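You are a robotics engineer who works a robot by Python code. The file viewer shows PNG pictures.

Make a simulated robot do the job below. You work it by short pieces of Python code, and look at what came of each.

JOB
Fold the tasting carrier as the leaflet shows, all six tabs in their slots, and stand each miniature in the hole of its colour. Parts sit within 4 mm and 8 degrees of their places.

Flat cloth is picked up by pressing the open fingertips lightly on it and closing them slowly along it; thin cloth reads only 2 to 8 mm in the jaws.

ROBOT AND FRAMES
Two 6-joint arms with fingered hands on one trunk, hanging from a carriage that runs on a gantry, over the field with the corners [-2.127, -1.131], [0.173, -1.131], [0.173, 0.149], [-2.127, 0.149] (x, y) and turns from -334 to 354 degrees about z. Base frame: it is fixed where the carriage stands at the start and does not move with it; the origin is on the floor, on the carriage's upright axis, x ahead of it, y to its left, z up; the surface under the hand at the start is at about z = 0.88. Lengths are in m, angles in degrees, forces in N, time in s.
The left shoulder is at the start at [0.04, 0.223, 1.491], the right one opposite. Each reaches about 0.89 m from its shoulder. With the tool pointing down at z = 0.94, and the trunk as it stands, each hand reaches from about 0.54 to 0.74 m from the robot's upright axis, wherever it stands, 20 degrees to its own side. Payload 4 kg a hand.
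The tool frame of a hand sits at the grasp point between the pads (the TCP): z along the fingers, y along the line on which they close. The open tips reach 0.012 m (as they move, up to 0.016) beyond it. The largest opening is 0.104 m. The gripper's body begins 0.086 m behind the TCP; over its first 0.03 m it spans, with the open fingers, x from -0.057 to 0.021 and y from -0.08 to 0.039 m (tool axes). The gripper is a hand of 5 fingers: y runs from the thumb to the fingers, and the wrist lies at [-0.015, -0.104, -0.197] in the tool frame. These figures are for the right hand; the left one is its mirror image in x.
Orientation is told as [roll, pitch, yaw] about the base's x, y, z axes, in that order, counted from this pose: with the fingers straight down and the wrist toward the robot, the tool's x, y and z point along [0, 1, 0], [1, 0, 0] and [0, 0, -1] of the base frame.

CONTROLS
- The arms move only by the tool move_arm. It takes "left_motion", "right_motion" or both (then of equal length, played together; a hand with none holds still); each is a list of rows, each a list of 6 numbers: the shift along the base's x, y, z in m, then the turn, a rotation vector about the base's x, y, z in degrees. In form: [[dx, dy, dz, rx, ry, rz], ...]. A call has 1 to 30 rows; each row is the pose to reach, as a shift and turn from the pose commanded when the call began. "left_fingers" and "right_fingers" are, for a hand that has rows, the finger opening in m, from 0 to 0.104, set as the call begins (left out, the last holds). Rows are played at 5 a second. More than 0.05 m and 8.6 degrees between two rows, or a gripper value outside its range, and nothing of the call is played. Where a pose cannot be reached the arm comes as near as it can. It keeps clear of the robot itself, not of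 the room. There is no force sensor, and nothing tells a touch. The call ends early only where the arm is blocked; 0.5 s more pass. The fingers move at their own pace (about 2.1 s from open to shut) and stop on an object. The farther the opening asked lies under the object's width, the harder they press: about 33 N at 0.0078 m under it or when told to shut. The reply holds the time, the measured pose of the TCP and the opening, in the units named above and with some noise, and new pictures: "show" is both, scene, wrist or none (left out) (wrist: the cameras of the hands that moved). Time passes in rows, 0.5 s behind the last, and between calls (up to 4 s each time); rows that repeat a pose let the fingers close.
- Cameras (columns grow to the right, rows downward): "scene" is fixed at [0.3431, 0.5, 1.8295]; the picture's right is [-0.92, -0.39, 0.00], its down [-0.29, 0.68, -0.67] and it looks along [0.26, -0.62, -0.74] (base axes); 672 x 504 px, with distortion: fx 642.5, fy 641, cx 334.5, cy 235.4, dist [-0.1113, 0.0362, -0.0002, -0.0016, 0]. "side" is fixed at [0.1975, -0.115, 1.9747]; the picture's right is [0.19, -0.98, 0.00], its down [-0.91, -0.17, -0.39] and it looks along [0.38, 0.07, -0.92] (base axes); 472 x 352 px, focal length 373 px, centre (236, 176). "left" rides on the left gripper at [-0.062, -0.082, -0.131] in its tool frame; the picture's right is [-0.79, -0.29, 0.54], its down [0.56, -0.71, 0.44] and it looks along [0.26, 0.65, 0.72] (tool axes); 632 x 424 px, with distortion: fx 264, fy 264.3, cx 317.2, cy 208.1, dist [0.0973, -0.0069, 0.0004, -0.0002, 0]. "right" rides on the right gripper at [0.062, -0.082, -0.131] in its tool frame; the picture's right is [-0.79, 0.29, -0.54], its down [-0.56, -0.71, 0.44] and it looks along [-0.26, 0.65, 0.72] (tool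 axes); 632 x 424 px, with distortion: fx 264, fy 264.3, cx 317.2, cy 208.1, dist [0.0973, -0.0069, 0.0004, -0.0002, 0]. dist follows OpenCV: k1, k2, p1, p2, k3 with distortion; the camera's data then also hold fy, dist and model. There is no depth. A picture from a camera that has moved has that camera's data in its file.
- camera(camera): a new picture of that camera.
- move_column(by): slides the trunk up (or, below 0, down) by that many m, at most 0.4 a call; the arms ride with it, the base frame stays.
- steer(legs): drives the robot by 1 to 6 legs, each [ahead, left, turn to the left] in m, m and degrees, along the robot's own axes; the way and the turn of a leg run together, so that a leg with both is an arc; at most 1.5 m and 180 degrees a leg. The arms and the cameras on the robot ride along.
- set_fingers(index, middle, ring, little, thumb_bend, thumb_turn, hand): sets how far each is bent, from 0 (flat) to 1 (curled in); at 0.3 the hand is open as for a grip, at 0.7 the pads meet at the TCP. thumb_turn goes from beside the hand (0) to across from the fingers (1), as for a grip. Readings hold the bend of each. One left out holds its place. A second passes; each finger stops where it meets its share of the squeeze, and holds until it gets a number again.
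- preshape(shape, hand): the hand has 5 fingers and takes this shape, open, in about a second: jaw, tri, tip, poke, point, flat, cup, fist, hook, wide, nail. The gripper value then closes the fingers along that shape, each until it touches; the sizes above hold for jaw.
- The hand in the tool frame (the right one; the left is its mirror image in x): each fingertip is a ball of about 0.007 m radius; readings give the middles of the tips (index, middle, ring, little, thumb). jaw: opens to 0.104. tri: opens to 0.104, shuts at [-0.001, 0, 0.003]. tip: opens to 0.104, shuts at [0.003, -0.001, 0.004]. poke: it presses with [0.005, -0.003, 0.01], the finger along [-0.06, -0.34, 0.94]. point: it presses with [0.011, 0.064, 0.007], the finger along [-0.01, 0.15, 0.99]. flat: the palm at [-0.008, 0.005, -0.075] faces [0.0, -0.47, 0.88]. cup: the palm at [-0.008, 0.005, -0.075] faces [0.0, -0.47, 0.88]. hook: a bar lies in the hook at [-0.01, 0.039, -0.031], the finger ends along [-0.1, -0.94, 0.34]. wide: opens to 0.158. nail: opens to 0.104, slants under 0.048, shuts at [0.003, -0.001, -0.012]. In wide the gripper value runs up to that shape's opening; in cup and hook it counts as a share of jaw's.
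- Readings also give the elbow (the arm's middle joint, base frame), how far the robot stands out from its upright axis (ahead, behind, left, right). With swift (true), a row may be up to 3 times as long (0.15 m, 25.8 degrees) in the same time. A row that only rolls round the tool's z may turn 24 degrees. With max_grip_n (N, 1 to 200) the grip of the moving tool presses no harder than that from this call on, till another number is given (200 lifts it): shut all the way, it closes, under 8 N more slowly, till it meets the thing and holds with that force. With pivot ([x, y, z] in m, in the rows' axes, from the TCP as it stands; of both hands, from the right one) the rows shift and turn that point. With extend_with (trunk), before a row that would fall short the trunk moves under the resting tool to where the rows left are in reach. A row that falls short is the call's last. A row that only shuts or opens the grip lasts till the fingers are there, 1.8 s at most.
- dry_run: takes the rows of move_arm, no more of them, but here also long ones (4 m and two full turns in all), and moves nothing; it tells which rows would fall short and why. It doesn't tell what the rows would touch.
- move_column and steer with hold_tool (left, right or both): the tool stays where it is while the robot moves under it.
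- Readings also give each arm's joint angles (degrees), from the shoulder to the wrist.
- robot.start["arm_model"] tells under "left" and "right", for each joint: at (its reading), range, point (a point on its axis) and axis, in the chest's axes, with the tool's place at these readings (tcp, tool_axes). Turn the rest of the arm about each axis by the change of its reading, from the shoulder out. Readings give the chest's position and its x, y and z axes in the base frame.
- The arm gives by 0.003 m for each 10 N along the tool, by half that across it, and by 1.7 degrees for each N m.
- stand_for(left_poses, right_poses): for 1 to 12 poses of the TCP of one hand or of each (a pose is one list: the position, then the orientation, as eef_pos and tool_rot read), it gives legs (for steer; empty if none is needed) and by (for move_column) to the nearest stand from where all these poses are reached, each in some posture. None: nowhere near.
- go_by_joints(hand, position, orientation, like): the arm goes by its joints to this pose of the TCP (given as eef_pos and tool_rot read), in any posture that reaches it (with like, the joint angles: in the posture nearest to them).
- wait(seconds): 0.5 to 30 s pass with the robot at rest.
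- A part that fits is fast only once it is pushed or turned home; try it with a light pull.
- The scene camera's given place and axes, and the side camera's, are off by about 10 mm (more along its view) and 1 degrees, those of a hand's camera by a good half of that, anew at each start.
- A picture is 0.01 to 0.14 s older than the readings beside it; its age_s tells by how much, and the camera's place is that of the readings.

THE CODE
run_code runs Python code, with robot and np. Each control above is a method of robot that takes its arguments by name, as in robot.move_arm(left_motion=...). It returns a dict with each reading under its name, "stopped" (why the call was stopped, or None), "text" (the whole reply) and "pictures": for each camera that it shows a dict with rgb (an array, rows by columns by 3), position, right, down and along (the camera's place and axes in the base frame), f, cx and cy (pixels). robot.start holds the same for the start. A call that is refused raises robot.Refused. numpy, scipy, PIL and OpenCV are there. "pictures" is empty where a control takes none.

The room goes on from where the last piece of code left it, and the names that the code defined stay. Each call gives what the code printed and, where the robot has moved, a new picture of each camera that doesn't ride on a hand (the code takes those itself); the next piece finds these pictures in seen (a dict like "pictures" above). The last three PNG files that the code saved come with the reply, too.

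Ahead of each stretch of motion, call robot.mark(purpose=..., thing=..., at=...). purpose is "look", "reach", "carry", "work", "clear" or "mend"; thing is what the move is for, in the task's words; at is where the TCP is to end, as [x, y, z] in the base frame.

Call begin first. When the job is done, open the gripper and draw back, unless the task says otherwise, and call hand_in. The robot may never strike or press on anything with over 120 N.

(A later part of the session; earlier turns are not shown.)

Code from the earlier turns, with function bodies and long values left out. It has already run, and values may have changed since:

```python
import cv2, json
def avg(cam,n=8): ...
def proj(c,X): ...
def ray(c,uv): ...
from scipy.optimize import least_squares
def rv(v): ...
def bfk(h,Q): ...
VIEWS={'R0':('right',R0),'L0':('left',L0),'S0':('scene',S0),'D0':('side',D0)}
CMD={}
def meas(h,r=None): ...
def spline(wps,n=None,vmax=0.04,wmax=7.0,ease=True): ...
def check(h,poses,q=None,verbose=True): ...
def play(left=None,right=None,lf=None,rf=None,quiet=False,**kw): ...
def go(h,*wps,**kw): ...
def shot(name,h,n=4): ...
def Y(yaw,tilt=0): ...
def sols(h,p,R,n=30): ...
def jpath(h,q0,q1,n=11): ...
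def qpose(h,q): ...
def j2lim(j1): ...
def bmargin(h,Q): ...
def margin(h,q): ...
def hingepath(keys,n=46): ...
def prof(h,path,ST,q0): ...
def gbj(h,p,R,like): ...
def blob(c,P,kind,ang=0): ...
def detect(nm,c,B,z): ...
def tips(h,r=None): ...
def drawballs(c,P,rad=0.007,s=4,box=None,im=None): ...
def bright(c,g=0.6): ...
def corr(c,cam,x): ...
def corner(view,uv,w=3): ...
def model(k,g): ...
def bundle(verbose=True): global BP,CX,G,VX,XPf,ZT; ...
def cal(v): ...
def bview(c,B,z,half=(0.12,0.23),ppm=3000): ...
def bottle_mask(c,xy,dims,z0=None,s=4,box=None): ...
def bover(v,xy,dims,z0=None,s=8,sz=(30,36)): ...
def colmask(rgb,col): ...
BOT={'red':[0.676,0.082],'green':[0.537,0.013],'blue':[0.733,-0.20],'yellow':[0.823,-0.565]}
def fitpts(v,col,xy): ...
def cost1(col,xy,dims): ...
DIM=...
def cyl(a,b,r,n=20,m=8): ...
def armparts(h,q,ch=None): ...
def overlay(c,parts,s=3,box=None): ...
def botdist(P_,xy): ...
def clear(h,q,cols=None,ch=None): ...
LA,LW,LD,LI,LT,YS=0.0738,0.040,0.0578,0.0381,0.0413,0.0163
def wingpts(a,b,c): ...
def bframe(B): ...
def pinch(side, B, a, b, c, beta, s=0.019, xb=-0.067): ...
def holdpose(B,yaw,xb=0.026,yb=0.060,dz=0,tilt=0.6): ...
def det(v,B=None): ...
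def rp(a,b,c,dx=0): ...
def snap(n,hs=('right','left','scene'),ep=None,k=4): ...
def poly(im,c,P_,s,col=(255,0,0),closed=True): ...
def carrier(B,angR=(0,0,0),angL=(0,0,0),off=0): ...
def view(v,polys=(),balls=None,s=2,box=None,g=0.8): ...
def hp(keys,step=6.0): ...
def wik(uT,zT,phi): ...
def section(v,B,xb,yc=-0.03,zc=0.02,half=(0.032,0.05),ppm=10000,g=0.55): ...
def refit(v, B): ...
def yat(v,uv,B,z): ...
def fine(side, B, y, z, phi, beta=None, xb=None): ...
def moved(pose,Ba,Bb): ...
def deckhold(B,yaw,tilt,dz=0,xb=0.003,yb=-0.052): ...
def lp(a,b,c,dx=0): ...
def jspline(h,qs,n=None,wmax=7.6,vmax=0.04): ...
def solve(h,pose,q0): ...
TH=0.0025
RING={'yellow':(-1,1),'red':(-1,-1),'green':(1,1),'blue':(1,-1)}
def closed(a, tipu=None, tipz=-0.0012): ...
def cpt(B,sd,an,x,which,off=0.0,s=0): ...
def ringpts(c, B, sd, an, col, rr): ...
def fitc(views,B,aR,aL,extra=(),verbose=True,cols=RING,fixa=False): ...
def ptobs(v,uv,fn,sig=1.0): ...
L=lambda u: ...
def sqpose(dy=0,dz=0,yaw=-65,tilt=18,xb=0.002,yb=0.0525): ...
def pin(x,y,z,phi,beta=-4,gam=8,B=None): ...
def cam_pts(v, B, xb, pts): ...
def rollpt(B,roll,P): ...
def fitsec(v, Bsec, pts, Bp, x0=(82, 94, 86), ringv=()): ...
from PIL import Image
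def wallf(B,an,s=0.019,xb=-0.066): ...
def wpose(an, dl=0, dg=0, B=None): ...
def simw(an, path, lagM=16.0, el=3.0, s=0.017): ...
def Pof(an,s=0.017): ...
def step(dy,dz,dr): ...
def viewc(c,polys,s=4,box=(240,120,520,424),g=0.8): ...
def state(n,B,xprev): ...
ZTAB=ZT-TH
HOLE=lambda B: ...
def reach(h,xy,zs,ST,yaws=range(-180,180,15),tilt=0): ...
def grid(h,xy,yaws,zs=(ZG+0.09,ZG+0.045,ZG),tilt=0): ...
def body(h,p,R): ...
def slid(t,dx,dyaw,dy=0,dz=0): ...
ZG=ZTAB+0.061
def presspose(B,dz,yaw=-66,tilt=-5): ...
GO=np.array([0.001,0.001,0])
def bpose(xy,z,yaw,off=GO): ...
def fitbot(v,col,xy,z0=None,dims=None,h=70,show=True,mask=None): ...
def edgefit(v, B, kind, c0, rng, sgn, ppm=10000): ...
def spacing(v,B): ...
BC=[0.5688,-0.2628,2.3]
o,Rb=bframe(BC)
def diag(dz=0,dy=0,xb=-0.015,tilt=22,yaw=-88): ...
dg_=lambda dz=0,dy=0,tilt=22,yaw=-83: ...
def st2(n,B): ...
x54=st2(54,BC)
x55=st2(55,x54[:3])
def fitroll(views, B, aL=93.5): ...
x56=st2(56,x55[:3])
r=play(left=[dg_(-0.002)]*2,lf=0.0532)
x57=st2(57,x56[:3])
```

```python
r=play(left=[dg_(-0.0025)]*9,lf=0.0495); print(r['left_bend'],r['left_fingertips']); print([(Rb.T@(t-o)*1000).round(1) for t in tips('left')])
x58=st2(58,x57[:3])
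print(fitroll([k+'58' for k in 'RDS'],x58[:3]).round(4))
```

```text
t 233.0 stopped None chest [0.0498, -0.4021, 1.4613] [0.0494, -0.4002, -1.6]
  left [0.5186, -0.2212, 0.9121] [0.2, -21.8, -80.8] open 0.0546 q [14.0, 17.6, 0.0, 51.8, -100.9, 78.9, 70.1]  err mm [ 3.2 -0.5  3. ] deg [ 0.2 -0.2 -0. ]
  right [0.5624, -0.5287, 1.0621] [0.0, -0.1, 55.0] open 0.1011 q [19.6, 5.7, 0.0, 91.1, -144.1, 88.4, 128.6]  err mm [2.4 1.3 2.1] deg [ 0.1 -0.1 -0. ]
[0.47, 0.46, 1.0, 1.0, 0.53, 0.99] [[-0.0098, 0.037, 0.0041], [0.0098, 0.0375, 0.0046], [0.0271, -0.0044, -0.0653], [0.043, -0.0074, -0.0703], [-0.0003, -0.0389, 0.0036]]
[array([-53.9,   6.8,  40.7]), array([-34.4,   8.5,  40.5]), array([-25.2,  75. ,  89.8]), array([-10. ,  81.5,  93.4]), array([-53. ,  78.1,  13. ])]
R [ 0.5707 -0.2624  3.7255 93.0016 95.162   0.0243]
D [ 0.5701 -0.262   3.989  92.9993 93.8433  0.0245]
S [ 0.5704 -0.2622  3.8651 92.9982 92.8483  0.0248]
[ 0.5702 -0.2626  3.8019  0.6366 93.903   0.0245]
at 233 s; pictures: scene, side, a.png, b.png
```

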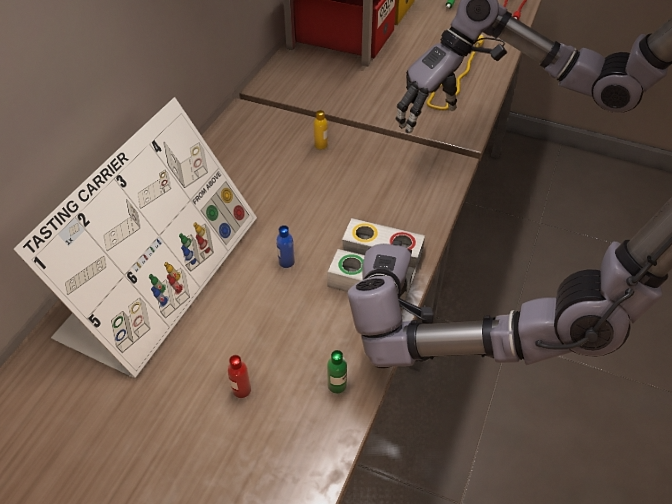

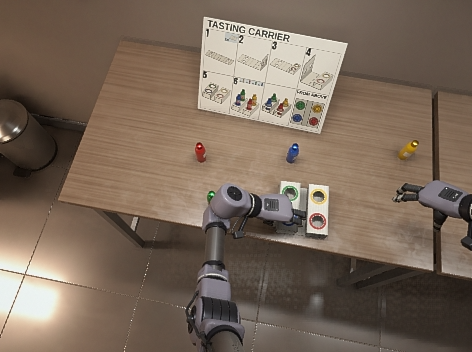

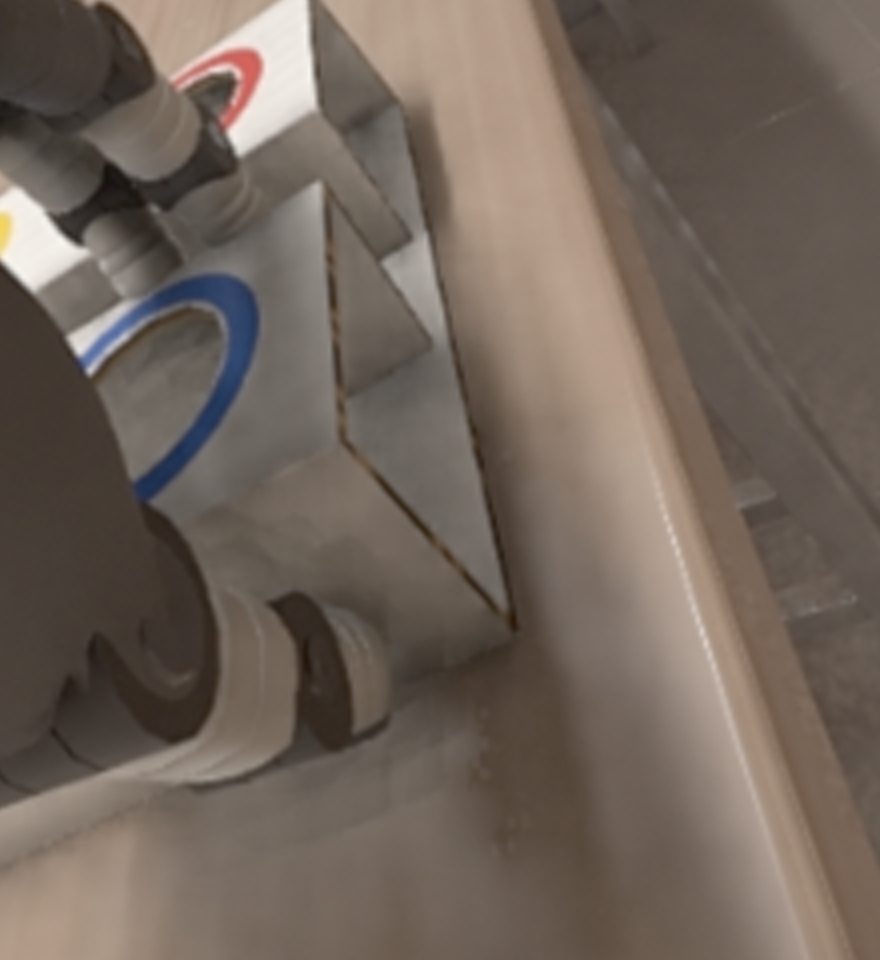

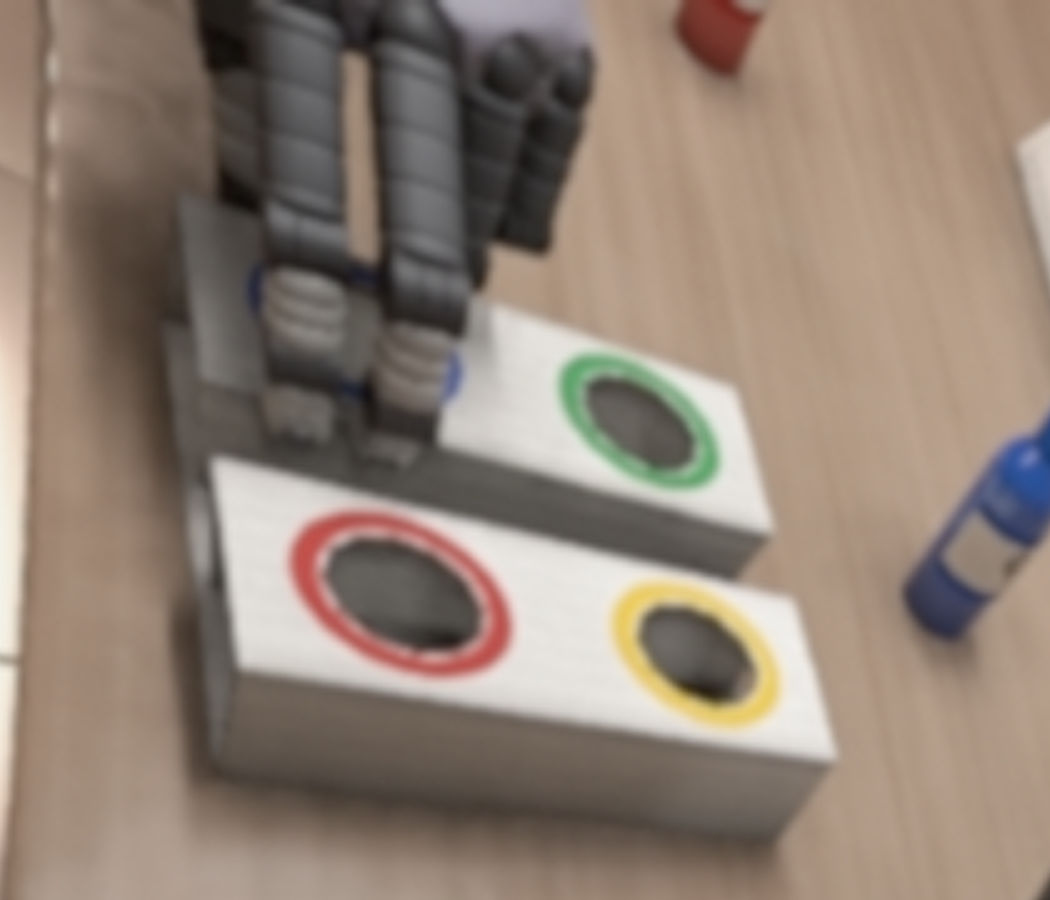

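```python
robot.mark(purpose='clear',thing='left tube of the carrier',at=dg_(0.05)[0].round(4).tolist())
up=[dg_(-0.001),dg_(0.0),dg_(0.001),dg_(0.008),dg_(0.026),dg_(0.05,0.004,20,-81)]
play(left=up,lf=0.08,quiet=True)
BOT['green']=np.array([0.5438,0.0056]); gp=bpose(BOT['green'],ZG,-50)
TP=spline([CMD['left'],(np.array([0.528,-0.14,1.008]),Y(-68,10)),(np.array([0.542,-0.03,1.016]),Y(-53,1)),bpose(BOT['green'],ZG+0.052,-50)],n=11)
TP+=[bpose(BOT['green'],ZG+z,-50) for z in (0.036,0.019,0.006,0.0)]
Q=check('left',TP); print([clear('left',q)[0][0] for q in Q]); print([np.round(p[0]-np.r_[BOT['green'],ZG],3).tolist() for p in TP[5:12]])
robot.mark(purpose='reach',thing='green miniature',at=gp[0].round(4).tolist())
play(left=TP[:10],lf=0.056)
snap(59,('left','scene','right'),k=5); VIEWS['D59']=('side',avg('side',6))
g1,im1=fitbot('L59','green',BOT['green']); print(g1, 'in tool',CMD['left'][1].T@(np.r_[g1,0]-np.r_[meas('left')[0][:2],0])*1000)
for v in ('L59','D59','S59','R59'): print(v,fitc([v],x58[:3],93,94,extra=[lambda y:(y[3]-93)/0.5],verbose=False))
Image.fromarray(im1).save('a.png'); Image.fromarray(view('R59',(),s=5,box=(120,0,330,180))).save('b.png')
```

```text
left n 15 min margin [75. 33. 54. 60. 36. 62.] max step 5.3 err 0.0 end [  12.   38.    0.   56. -104.   66.   98.]
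[56, 73, 95, 116, 131, 136, 141, 149, 154, 148, 146, 132, 119, 108, 104]
[[-0.009, -0.102, 0.072], [-0.005, -0.076, 0.074], [-0.002, -0.05, 0.075], [-0.002, -0.024, 0.072], [-0.001, -0.008, 0.059], [-0.001, 0.0, 0.052], [-0.001, 0.0, 0.036]]
t 237.2 stopped None chest [0.0497, -0.4023, 1.4613] [0.0494, -0.4002, -1.6]
  left [0.5432, -0.003, 0.9998] [0.4, -0.2, -50.7] open 0.0547 q [10.4, 42.3, 0.0, 67.8, -102.9, 69.2, 107.7]  err mm [ 0.8 -1.  -0.4] deg [ 0.3 -0.3 -0. ]
  right [0.5621, -0.5291, 1.062] [0.0, -0.1, 55.0] open 0.1011 q [19.6, 5.8, 0.0, 91.1, -144.1, 88.4, 128.6]  err mm [2.1 0.9 2. ] deg [ 0.1 -0.1 -0. ]
[0.5443 0.0053] in tool [ 6.1525 -5.7433 -0.0232]
L59 [ 0.5707 -0.2634  3.9261 92.994  93.8425  0.0246]
D59 [ 0.5693 -0.263   3.9373 92.9969 93.8034  0.0245]
S59 [ 0.5696 -0.2625  3.9106 92.9994 93.9756  0.0247]
R59 [ 0.5697 -0.2644  3.8347 93.002  94.1683  0.0242]
at 237 s; pictures: scene, side, a.png, b.png
```

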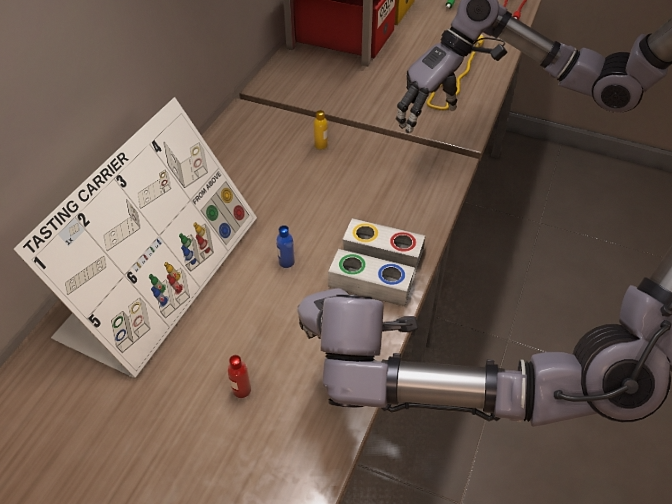

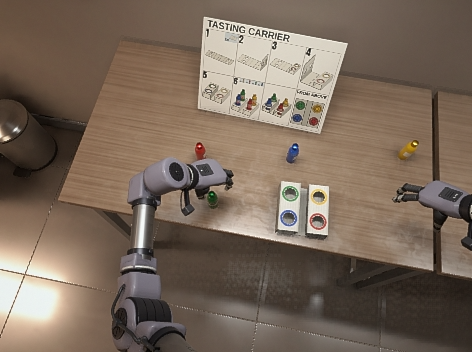

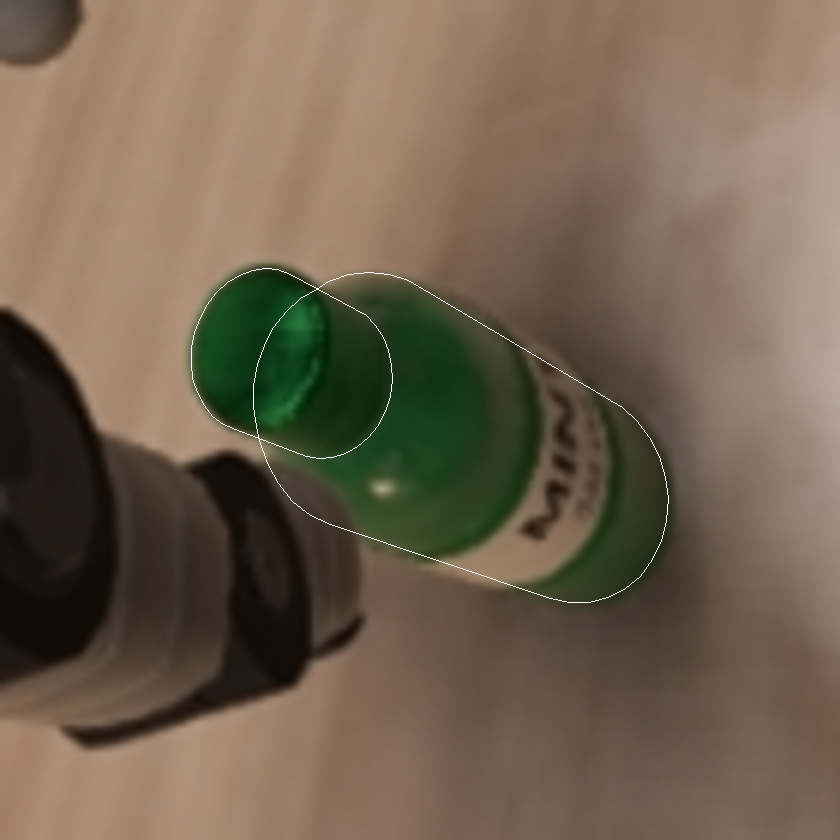

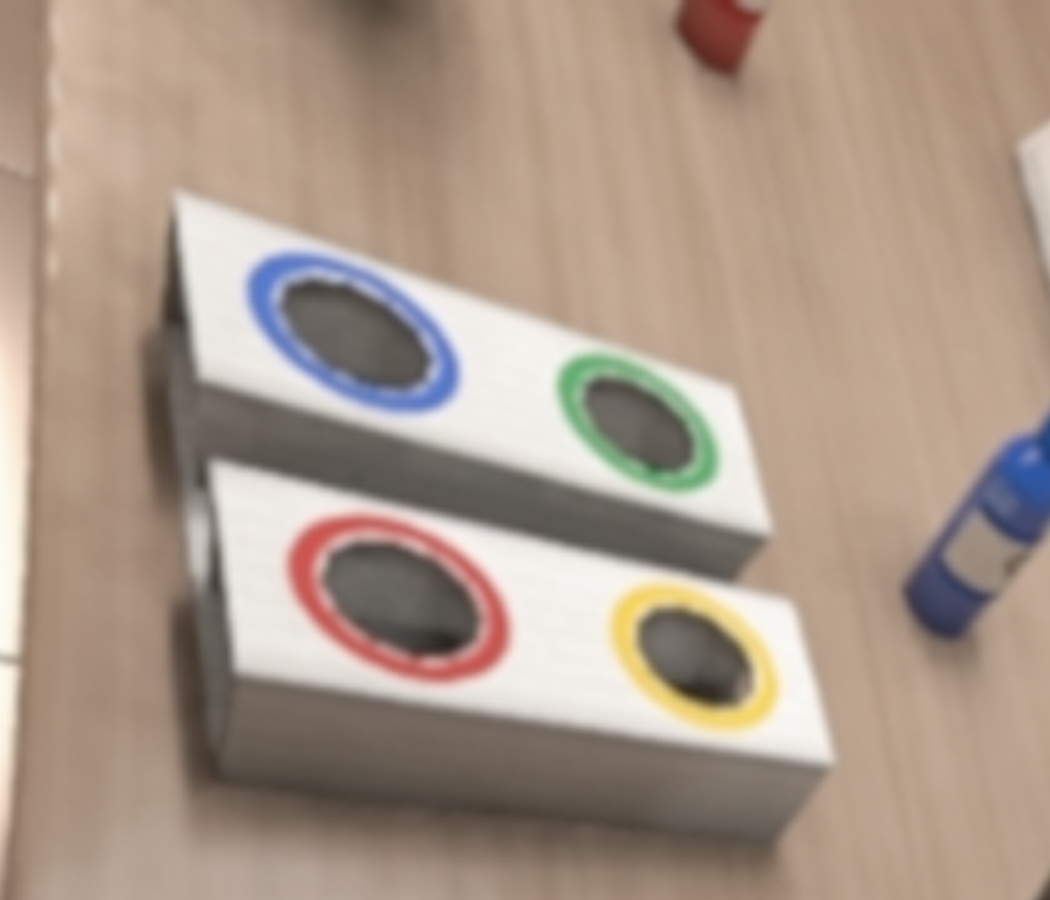

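```python
BC=[0.5700,-0.2633,3.9]; BOT['green']=np.array([0.5441,0.0056])
def holept(B,col,bias=0.001):
    sd,sx=RING[col]; o,Rb=bframe(B); lean={1:0.0028,-1:0.0020}[sd]
    return o+Rb@np.array([sx*G[0],sd*(0.0449-lean+bias),LW+TH/2])
ps=spline([CMD['left'],bpose(BOT['green'],ZG+0.04,-50),bpose(BOT['green'],ZG,-50)],n=6)
play(left=ps,quiet=True); print('err',((meas('left')[0]-CMD['left'][0])*1000).round(1))
r=play(left=[CMD['left']],lf=0.015,max_grip_n=18); print(r['left_bend'],r['left_fingertips'])
snap(60,('left',),k=3)
zpick=meas('left')[0][2]
ft=np.array(r['left_fingertips']); ok=0.02<r['left_opening']<0.036
Image.fromarray(view('L60',(),s=4,box=(240,160,460,380),g=0.6)).save('a.png')
if ok:
    Hh=holept(BC,'green'); zh=Hh[2]+0.061+0.011
    CP=spline([CMD['left'],bpose(BOT['green'],ZG+0.03,-50),bpose(BOT['green']+[0.018,-0.06],1.008,-52),bpose(Hh+[-0.006,0.03,0],1.008,-57),bpose(Hh,zh,-58)],n=13)
    check('left',CP+[bpose(Hh,ZT+0.061,-58)])
    robot.mark(purpose='carry',thing='green miniature',at=bpose(Hh,ZT+0.061,-58)[0].round(4).tolist())
    r=play(left=CP); print(r['left_fingertips'])
    snap(61,('left','right'),k=5); VIEWS['D61']=('side',avg('side',4))
    Image.fromarray(view('L61',carrier(BC,closed(93),closed(94)),s=4,box=(240,120,480,380),g=0.6)).save('b.png')
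    Image.fromarray(view('R61',(),s=5,box=(120,0,330,180))).save('c.png')
```

```text
err [-1.1 -1.6  0.7]
t 240.4 stopped None chest [0.0496, -0.4023, 1.4613] [0.0494, -0.4002, -1.6]
  left [0.5417, 0.0039, 0.9417] [0.2, -0.2, -50.0] open 0.0251 q [11.7, 37.9, 0.0, 57.1, -103.4, 65.4, 98.2]  err mm [-1.  -1.8  0.6] deg [-0.  -0.3  0. ]
  right [0.5621, -0.5291, 1.062] [0.0, 0.0, 55.0] open 0.1011 q [19.6, 5.7, 0.0, 91.1, -144.1, 88.4, 128.6]  err mm [2.1 0.9 2. ] deg [-0. -0. -0.]
[0.62, 0.61, 0.99, 0.99, 0.6, 1.0] [[-0.0065, 0.0191, 0.0028], [0.0105, 0.0205, 0.0042], [0.0257, -0.0069, -0.0606], [0.0416, -0.0098, -0.0652], [0.0004, -0.0189, 0.002]]
left n 14 min margin [77. 27. 56. 31. 37. 55.] max step 9.0 err 0.0 end [  22.   14.    0.   63. -132.   70.  109.]
t 243.6 stopped None chest [0.0496, -0.4023, 1.4613] [0.0494, -0.4002, -1.6]
  left [0.6037, -0.2168, 0.9955] [0.0, -0.2, -57.7] open 0.0243 q [21.9, 15.8, 0.0, 71.8, -132.4, 76.5, 116.4]  err mm [0.1 0.6 0.9] deg [-0.2 -0.1  0.3]
  right [0.5621, -0.529, 1.062] [0.0, -0.1, 55.0] open 0.1011 q [19.6, 5.7, 0.0, 91.1, -144.1, 88.4, 128.6]  err mm [2.1 1.  2. ] deg [ 0.1 -0.1 -0. ]
[[-0.0072, 0.0188, 0.0034], [0.0105, 0.0205, 0.0042], [0.0273, -0.0046, -0.0662], [0.0422, -0.0069, -0.07], [0.0004, -0.0189, 0.002]]
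at 244 s; pictures: scene, side, a.png, b.png, c.png
```

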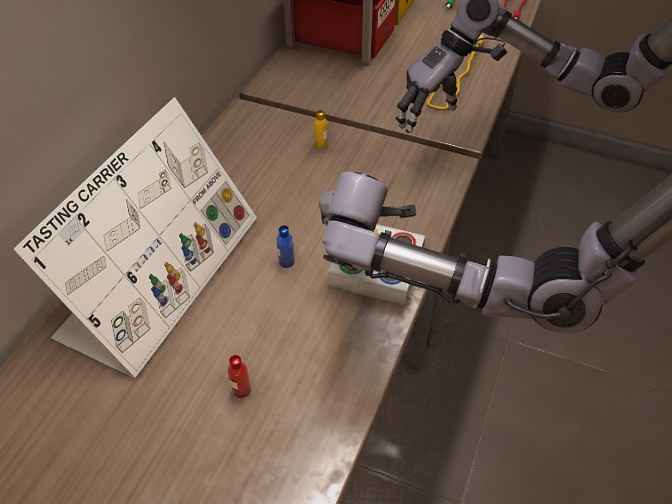

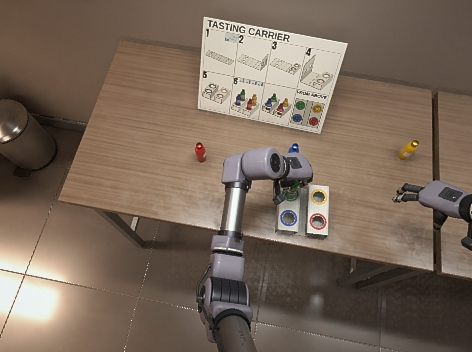

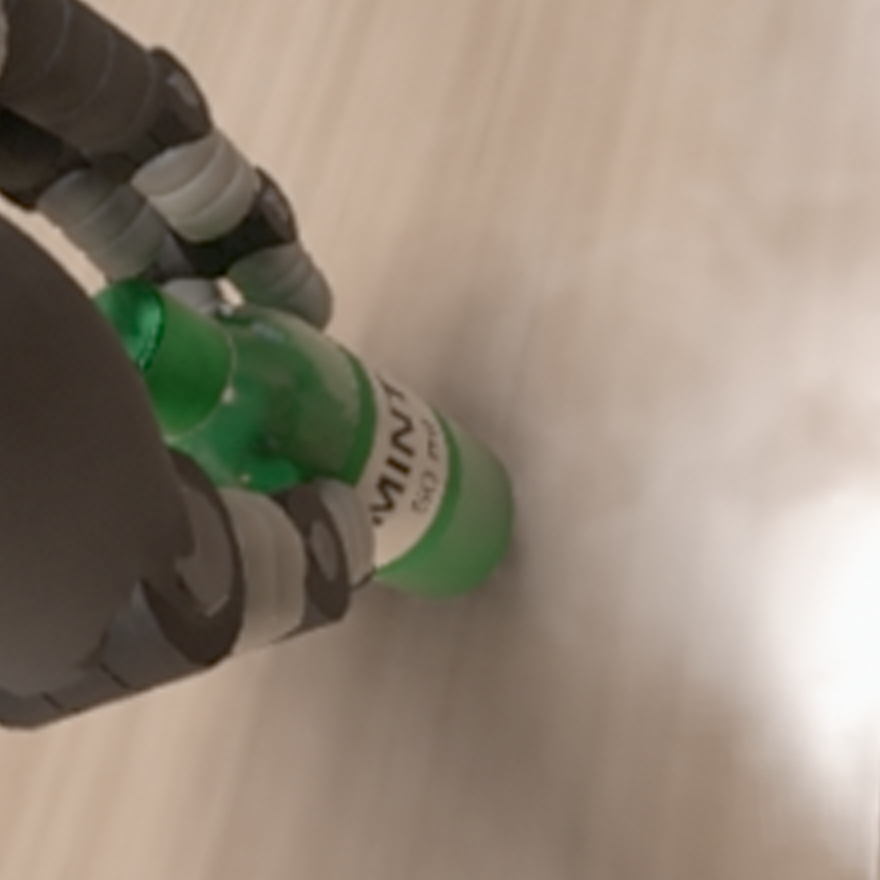

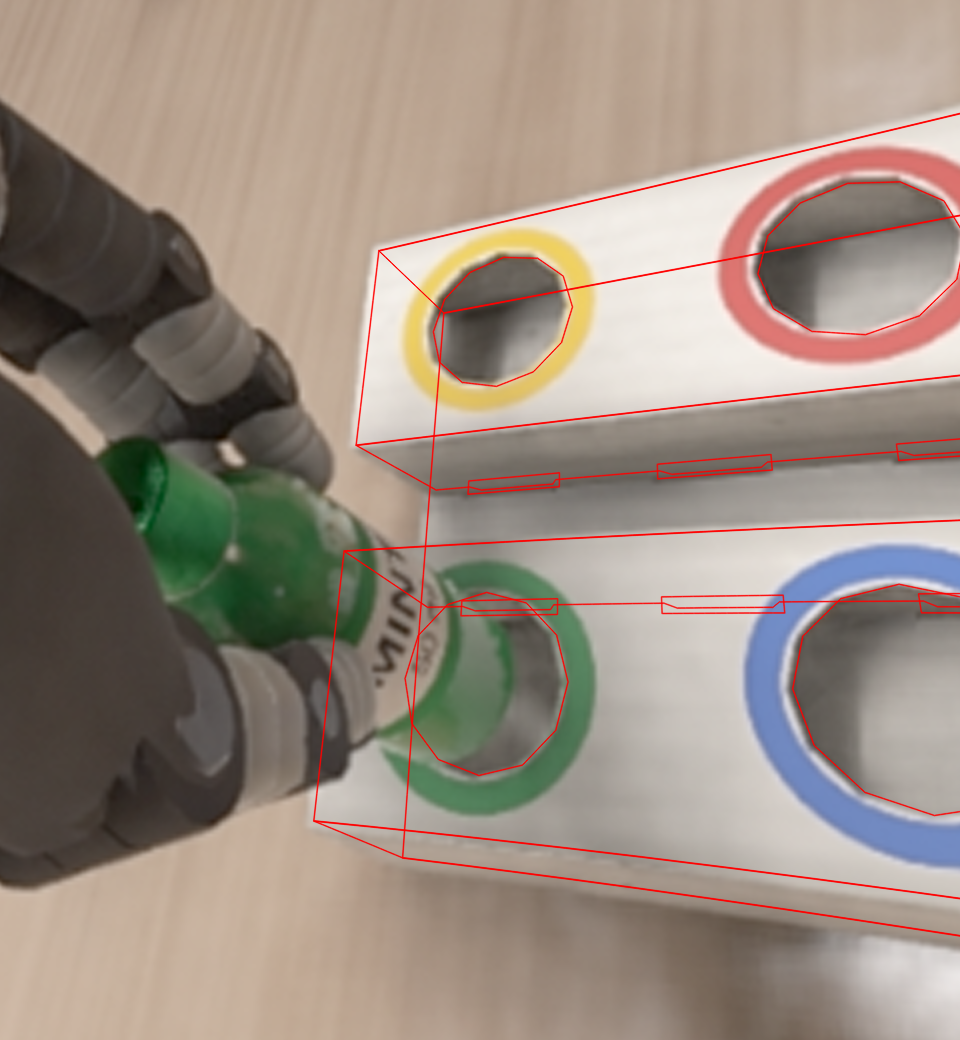

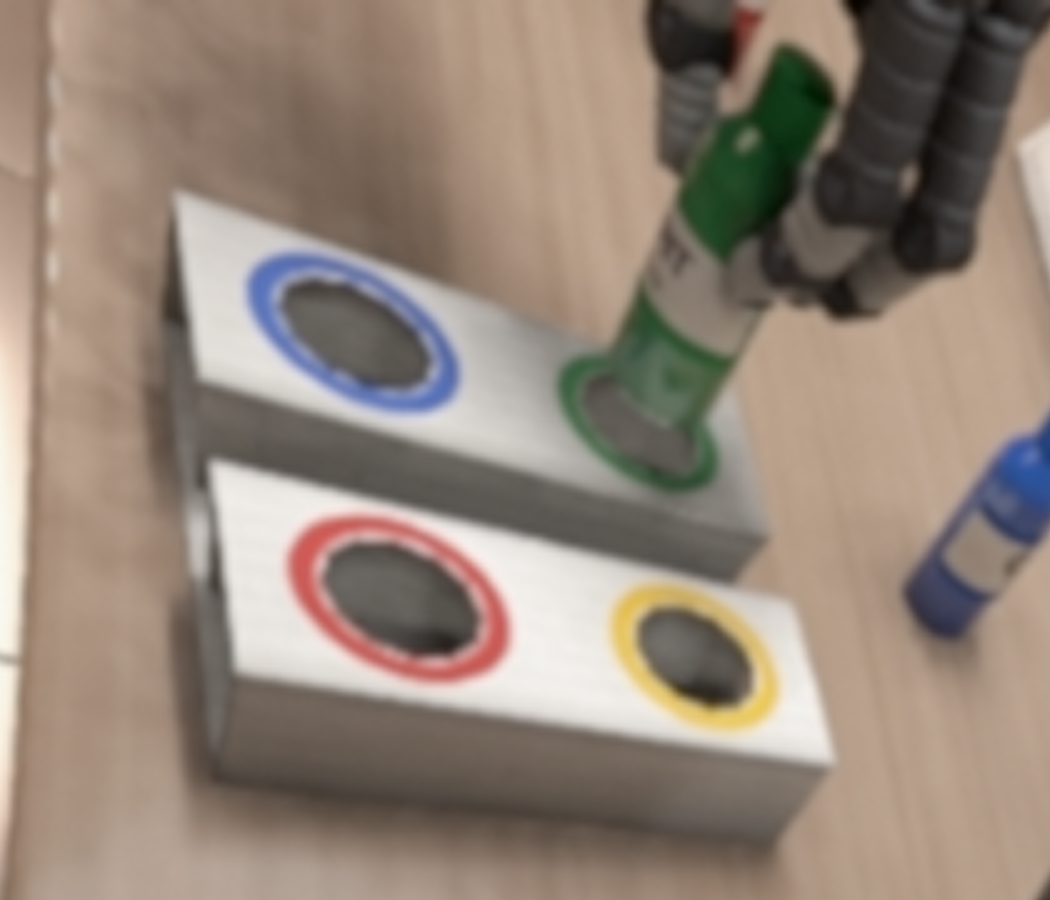

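```python
def botpoly(c,P,ax=(0,0,1),dims=None):
    rb,hb,hs,rc,Ht=DIM if dims is None else dims; ax=np.array(ax,float); ax/=np.linalg.norm(ax); e1=np.cross(ax,[0,1,0]); e1/=np.linalg.norm(e1); e2=np.cross(ax,e1)
    t=np.linspace(0,2*np.pi,48,endpoint=False)[:,None]; ring=lambda r,z: proj(c,P+z*ax+r*(np.cos(t)*e1+np.sin(t)*e2))
    parts=[np.vstack([ring(rb-0.001,0),ring(rb,0.0015),ring(rb,hb),ring(rb*0.85,hb+0.5*(hs-hb)),ring(rc*0.9,hs)]),np.vstack([ring(rc,hs),ring(rc,Ht)])]
    return [cv2.convexHull(p.astype(np.float32)).reshape(-1,2) for p in parts]
def showbot(v,P,ax=(0,0,1),s=7,h=62,g=0.7,extra=()):
    c=cal(v); u=proj(c,P+np.array([0,0,0.035]))[0].astype(int); u=np.clip(u,h,[c['rgb'].shape[1]-h,c['rgb'].shape[0]-h]); box=(u[0]-h,u[1]-h,u[0]+h,u[1]+h)
    im=view(v,extra,s=s,box=box,g=g).copy()
    for p in botpoly(c,P,ax): cv2.polylines(im,[((p+.5-np.array(box[:2]))*s*4).astype(np.int32)],True,(255,0,255),1,cv2.LINE_AA,2)
    return im
def hovercheck(n,col,h='L',o_='R',zb=None,cols=None):
    out=[]
    for k in (h,o_):
        v=k+str(n); cs=cols or {c:RING[c] for c in RING if c!=col and c not in PLACED}
        x=fitc([v],BC,93,93.9,fixa=True,verbose=False,cols=cs,extra=[lambda y:(y[2]-BC[2])/0.3]); T=holept(x[:3],col); print(v,x[:3],'target',T)
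        hand='left' if h=='L' else 'right'; T[2]=meas(hand)[0][2]-(zpick-ZTAB) if zb is None else zb
        out.append(showbot(v,T))
    Image.fromarray(np.hstack(out)).save('a.png')
PLACED=[]
hovercheck(61,'green'); print(meas('left')[0]+meas('left')[1]@GO, zpick)
```

```text
L61 [ 0.5707 -0.2633  3.9175] target [ 0.6056 -0.2177  0.9226]
R61 [ 0.5697 -0.2644  3.864 ] target [ 0.6047 -0.2189  0.9226]
[ 0.6051 -0.2171  0.9955] 0.9417
at 244 s; pictures: a.png
```

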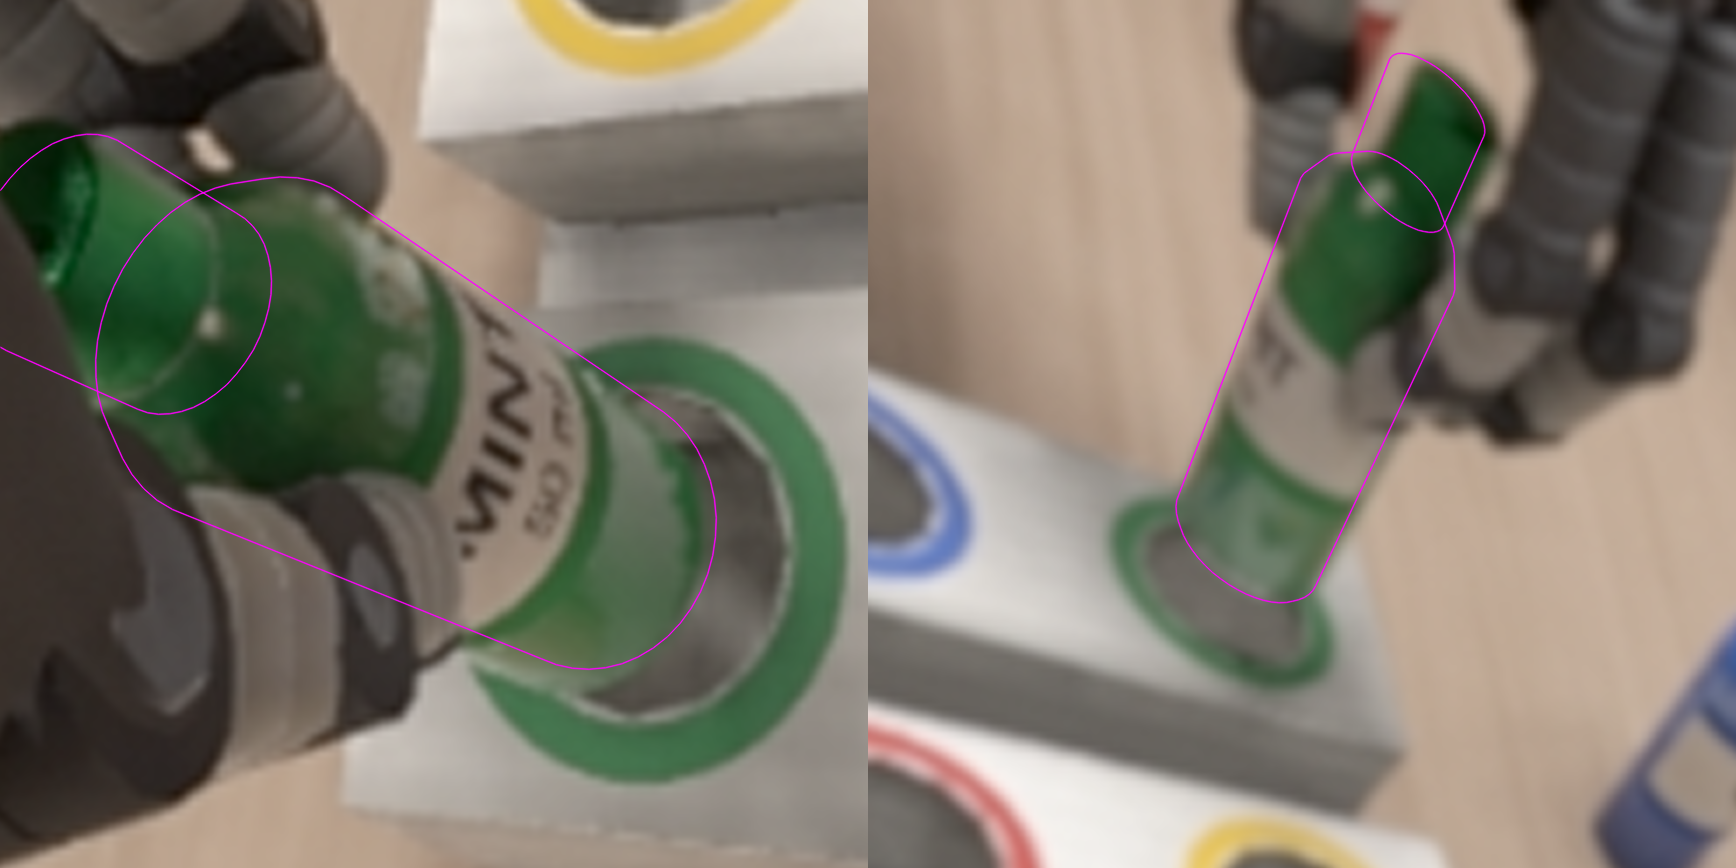

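```python
def fitheld(n,col,pts,h='L',o_='R',s=7,hh=62,cols=None):
    # pts: per view, silhouette points in the crops of hovercheck; returns bottom offset from the target and the axis
    hand='left' if h=='L' else 'right'; data=[]
    for j,k in enumerate((h,o_)):
        v=k+str(n); c=cal(v); cs=cols or {c_:RING[c_] for c_ in RING if c_!=col and c_ not in PLACED}
        x=fitc([v],BC,93,93.9,fixa=True,verbose=False,cols=cs,extra=[lambda y:(y[2]-BC[2])/0.3]); T=holept(x[:3],col); T[2]=meas(hand)[0][2]-(zpick-ZTAB)
        u=proj(c,T+np.array([0,0,0.035]))[0].astype(int); u=np.clip(u,hh,[c['rgb'].shape[1]-hh,c['rgb'].shape[0]-hh])
        data.append((v,c,T,[(np.array(pp,float).reshape(-1,2)-[j*2*hh*s,0])/s-0.5+u-hh for pp in pts[j]]))
    def f(y):
        r=[]
        for v,c,T,pp in data:
            pol=botpoly(c,T+y[:3]/1000,(np.radians(y[3]),np.radians(y[4]),1))
            for P_,Q_ in zip(pol,pp): r+=[cv2.pointPolygonTest(P_.astype(np.float32),(float(q[0]),float(q[1])),True)/0.6 for q in Q_]
        return np.r_[r,y[2]/1.0,y[3:]/4]
    sol=least_squares(f,np.zeros(5),diff_step=None,jac=lambda y:np.array([(f(y+0.1*e)-f(y-0.1*e))/0.2 for e in np.eye(5)]).T); y=sol.x
    print('bottom offset mm',y[:3].round(1),'tilt x,y deg',y[3:].round(1),'rms',np.sqrt(np.mean(sol.fun**2)).round(2))
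    Image.fromarray(np.hstack([showbot(v,T+y[:3]/1000,(np.radians(y[3]),np.radians(y[4]),1)) for v,c,T,pp in data])).save('a.png'); return y
yg=fitheld(61,'green',[([(340,200),(460,288),(570,352),(655,430),(690,480),(700,540),(672,620),(622,678),(580,690),(520,675),(470,650)],[(60,122),(110,138),(195,192)]),
                       ([(1290,240),(1265,310),(1215,420),(1183,500),(1357,515),(1318,590),(1270,597),(1220,570)],[(1420,70),(1387,145),(1497,140),(1467,210),(1465,85)])])
```

```text
bottom offset mm [ 1.3  1.9 -0.1] tilt x,y deg [ 1.2 -2.2] rms 0.95
at 244 s; pictures: a.png
```

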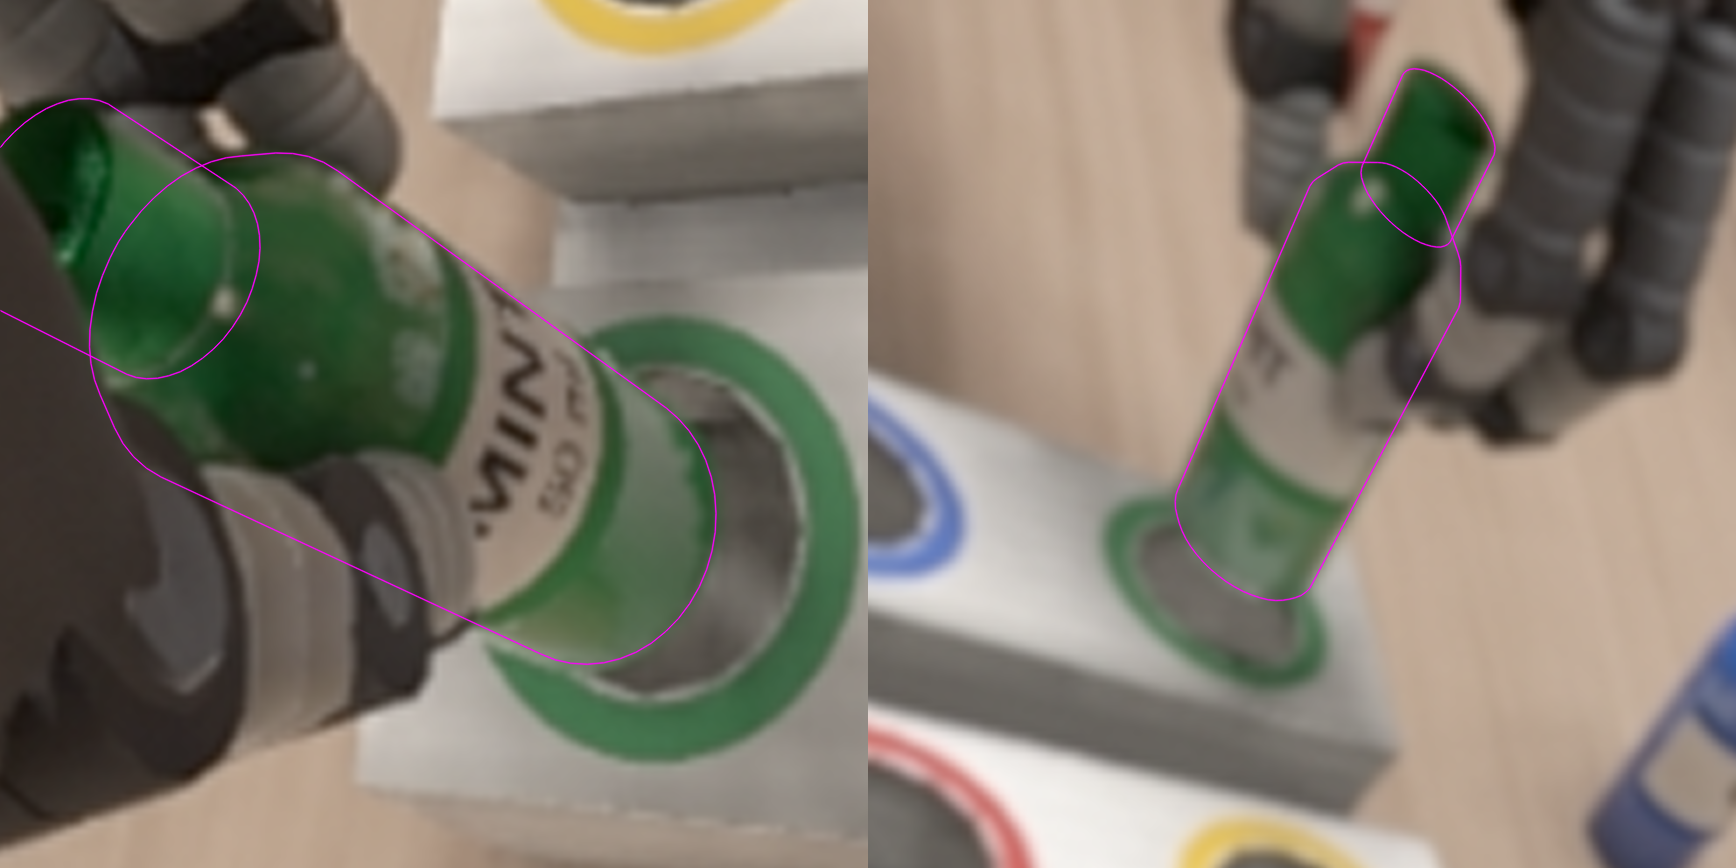

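```python
def insert_path(hand,y):
    p,R=CMD[hand]; pm=meas(hand)[0]; L=zpick-ZTAB; zb=pm[2]-L+y[2]/1000
    bot=p+np.array([0,0,-L]); M=rv([y[4],-y[3],0]); sh=np.array([-y[0],-y[1],0])/1000; D=zb-ZT+0.0006
    P=lambda d,k=1:(bot+sh*k+[0,0,-d]+rv([y[4]*k,-y[3]*k,0])@(p-bot),rv([y[4]*k,-y[3]*k,0])@R)
    d0=zb-(ZT+0.040)
    return [P(0.002,0.6),P(d0*0.5,1),P(d0-0.001),P(d0+0.005),P(d0+0.014),P(d0+0.025),P(D-0.007),P(D-0.002),P(D)]
ps=insert_path('left',yg); check('left',ps)
r=play(left=ps); print(r['left_fingertips'],'grip height now',meas('left')[0][2]-ZT,'at pick',zpick-ZTAB)
snap(62,('left','right'),k=5)
hovercheck(62,'green',zb=ZT)
```

```text
left n 9 min margin [86. 28. 60. 33. 40. 57.] max step 2.0 err 0.0 end [  20.   15.    0.   62. -129.   68.  108.]
t 245.9 stopped None chest [0.0496, -0.4023, 1.4613] [0.0494, -0.4002, -1.6]
  left [0.6031, -0.2178, 0.9441] [0.1, -2.3, -57.7] open 0.0243 q [20.4, 14.7, 0.0, 63.0, -129.0, 68.3, 108.1]  err mm [ 2.1 -0.8  1.4] deg [ 0.3 -0.1  0.3]
  right [0.562, -0.5291, 1.062] [0.0, 0.0, 55.0] open 0.1011 q [19.6, 5.7, 0.0, 91.1, -144.1, 88.4, 128.6]  err mm [2.  0.9 2. ] deg [-0. -0. -0.]
[[-0.0072, 0.0188, 0.0034], [0.0105, 0.0205, 0.0042], [0.0273, -0.0046, -0.0662], [0.0422, -0.0069, -0.07], [0.0004, -0.0189, 0.002]] grip height now 0.06151348580859206 at pick 0.06161348580859194
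L62 [ 0.5708 -0.2626  3.8821] target [ 0.6057 -0.217   0.9226]
R62 [ 0.5697 -0.2643  3.8688] target [ 0.6047 -0.2188  0.9226]
at 246 s; pictures: scene, side, a.png
```

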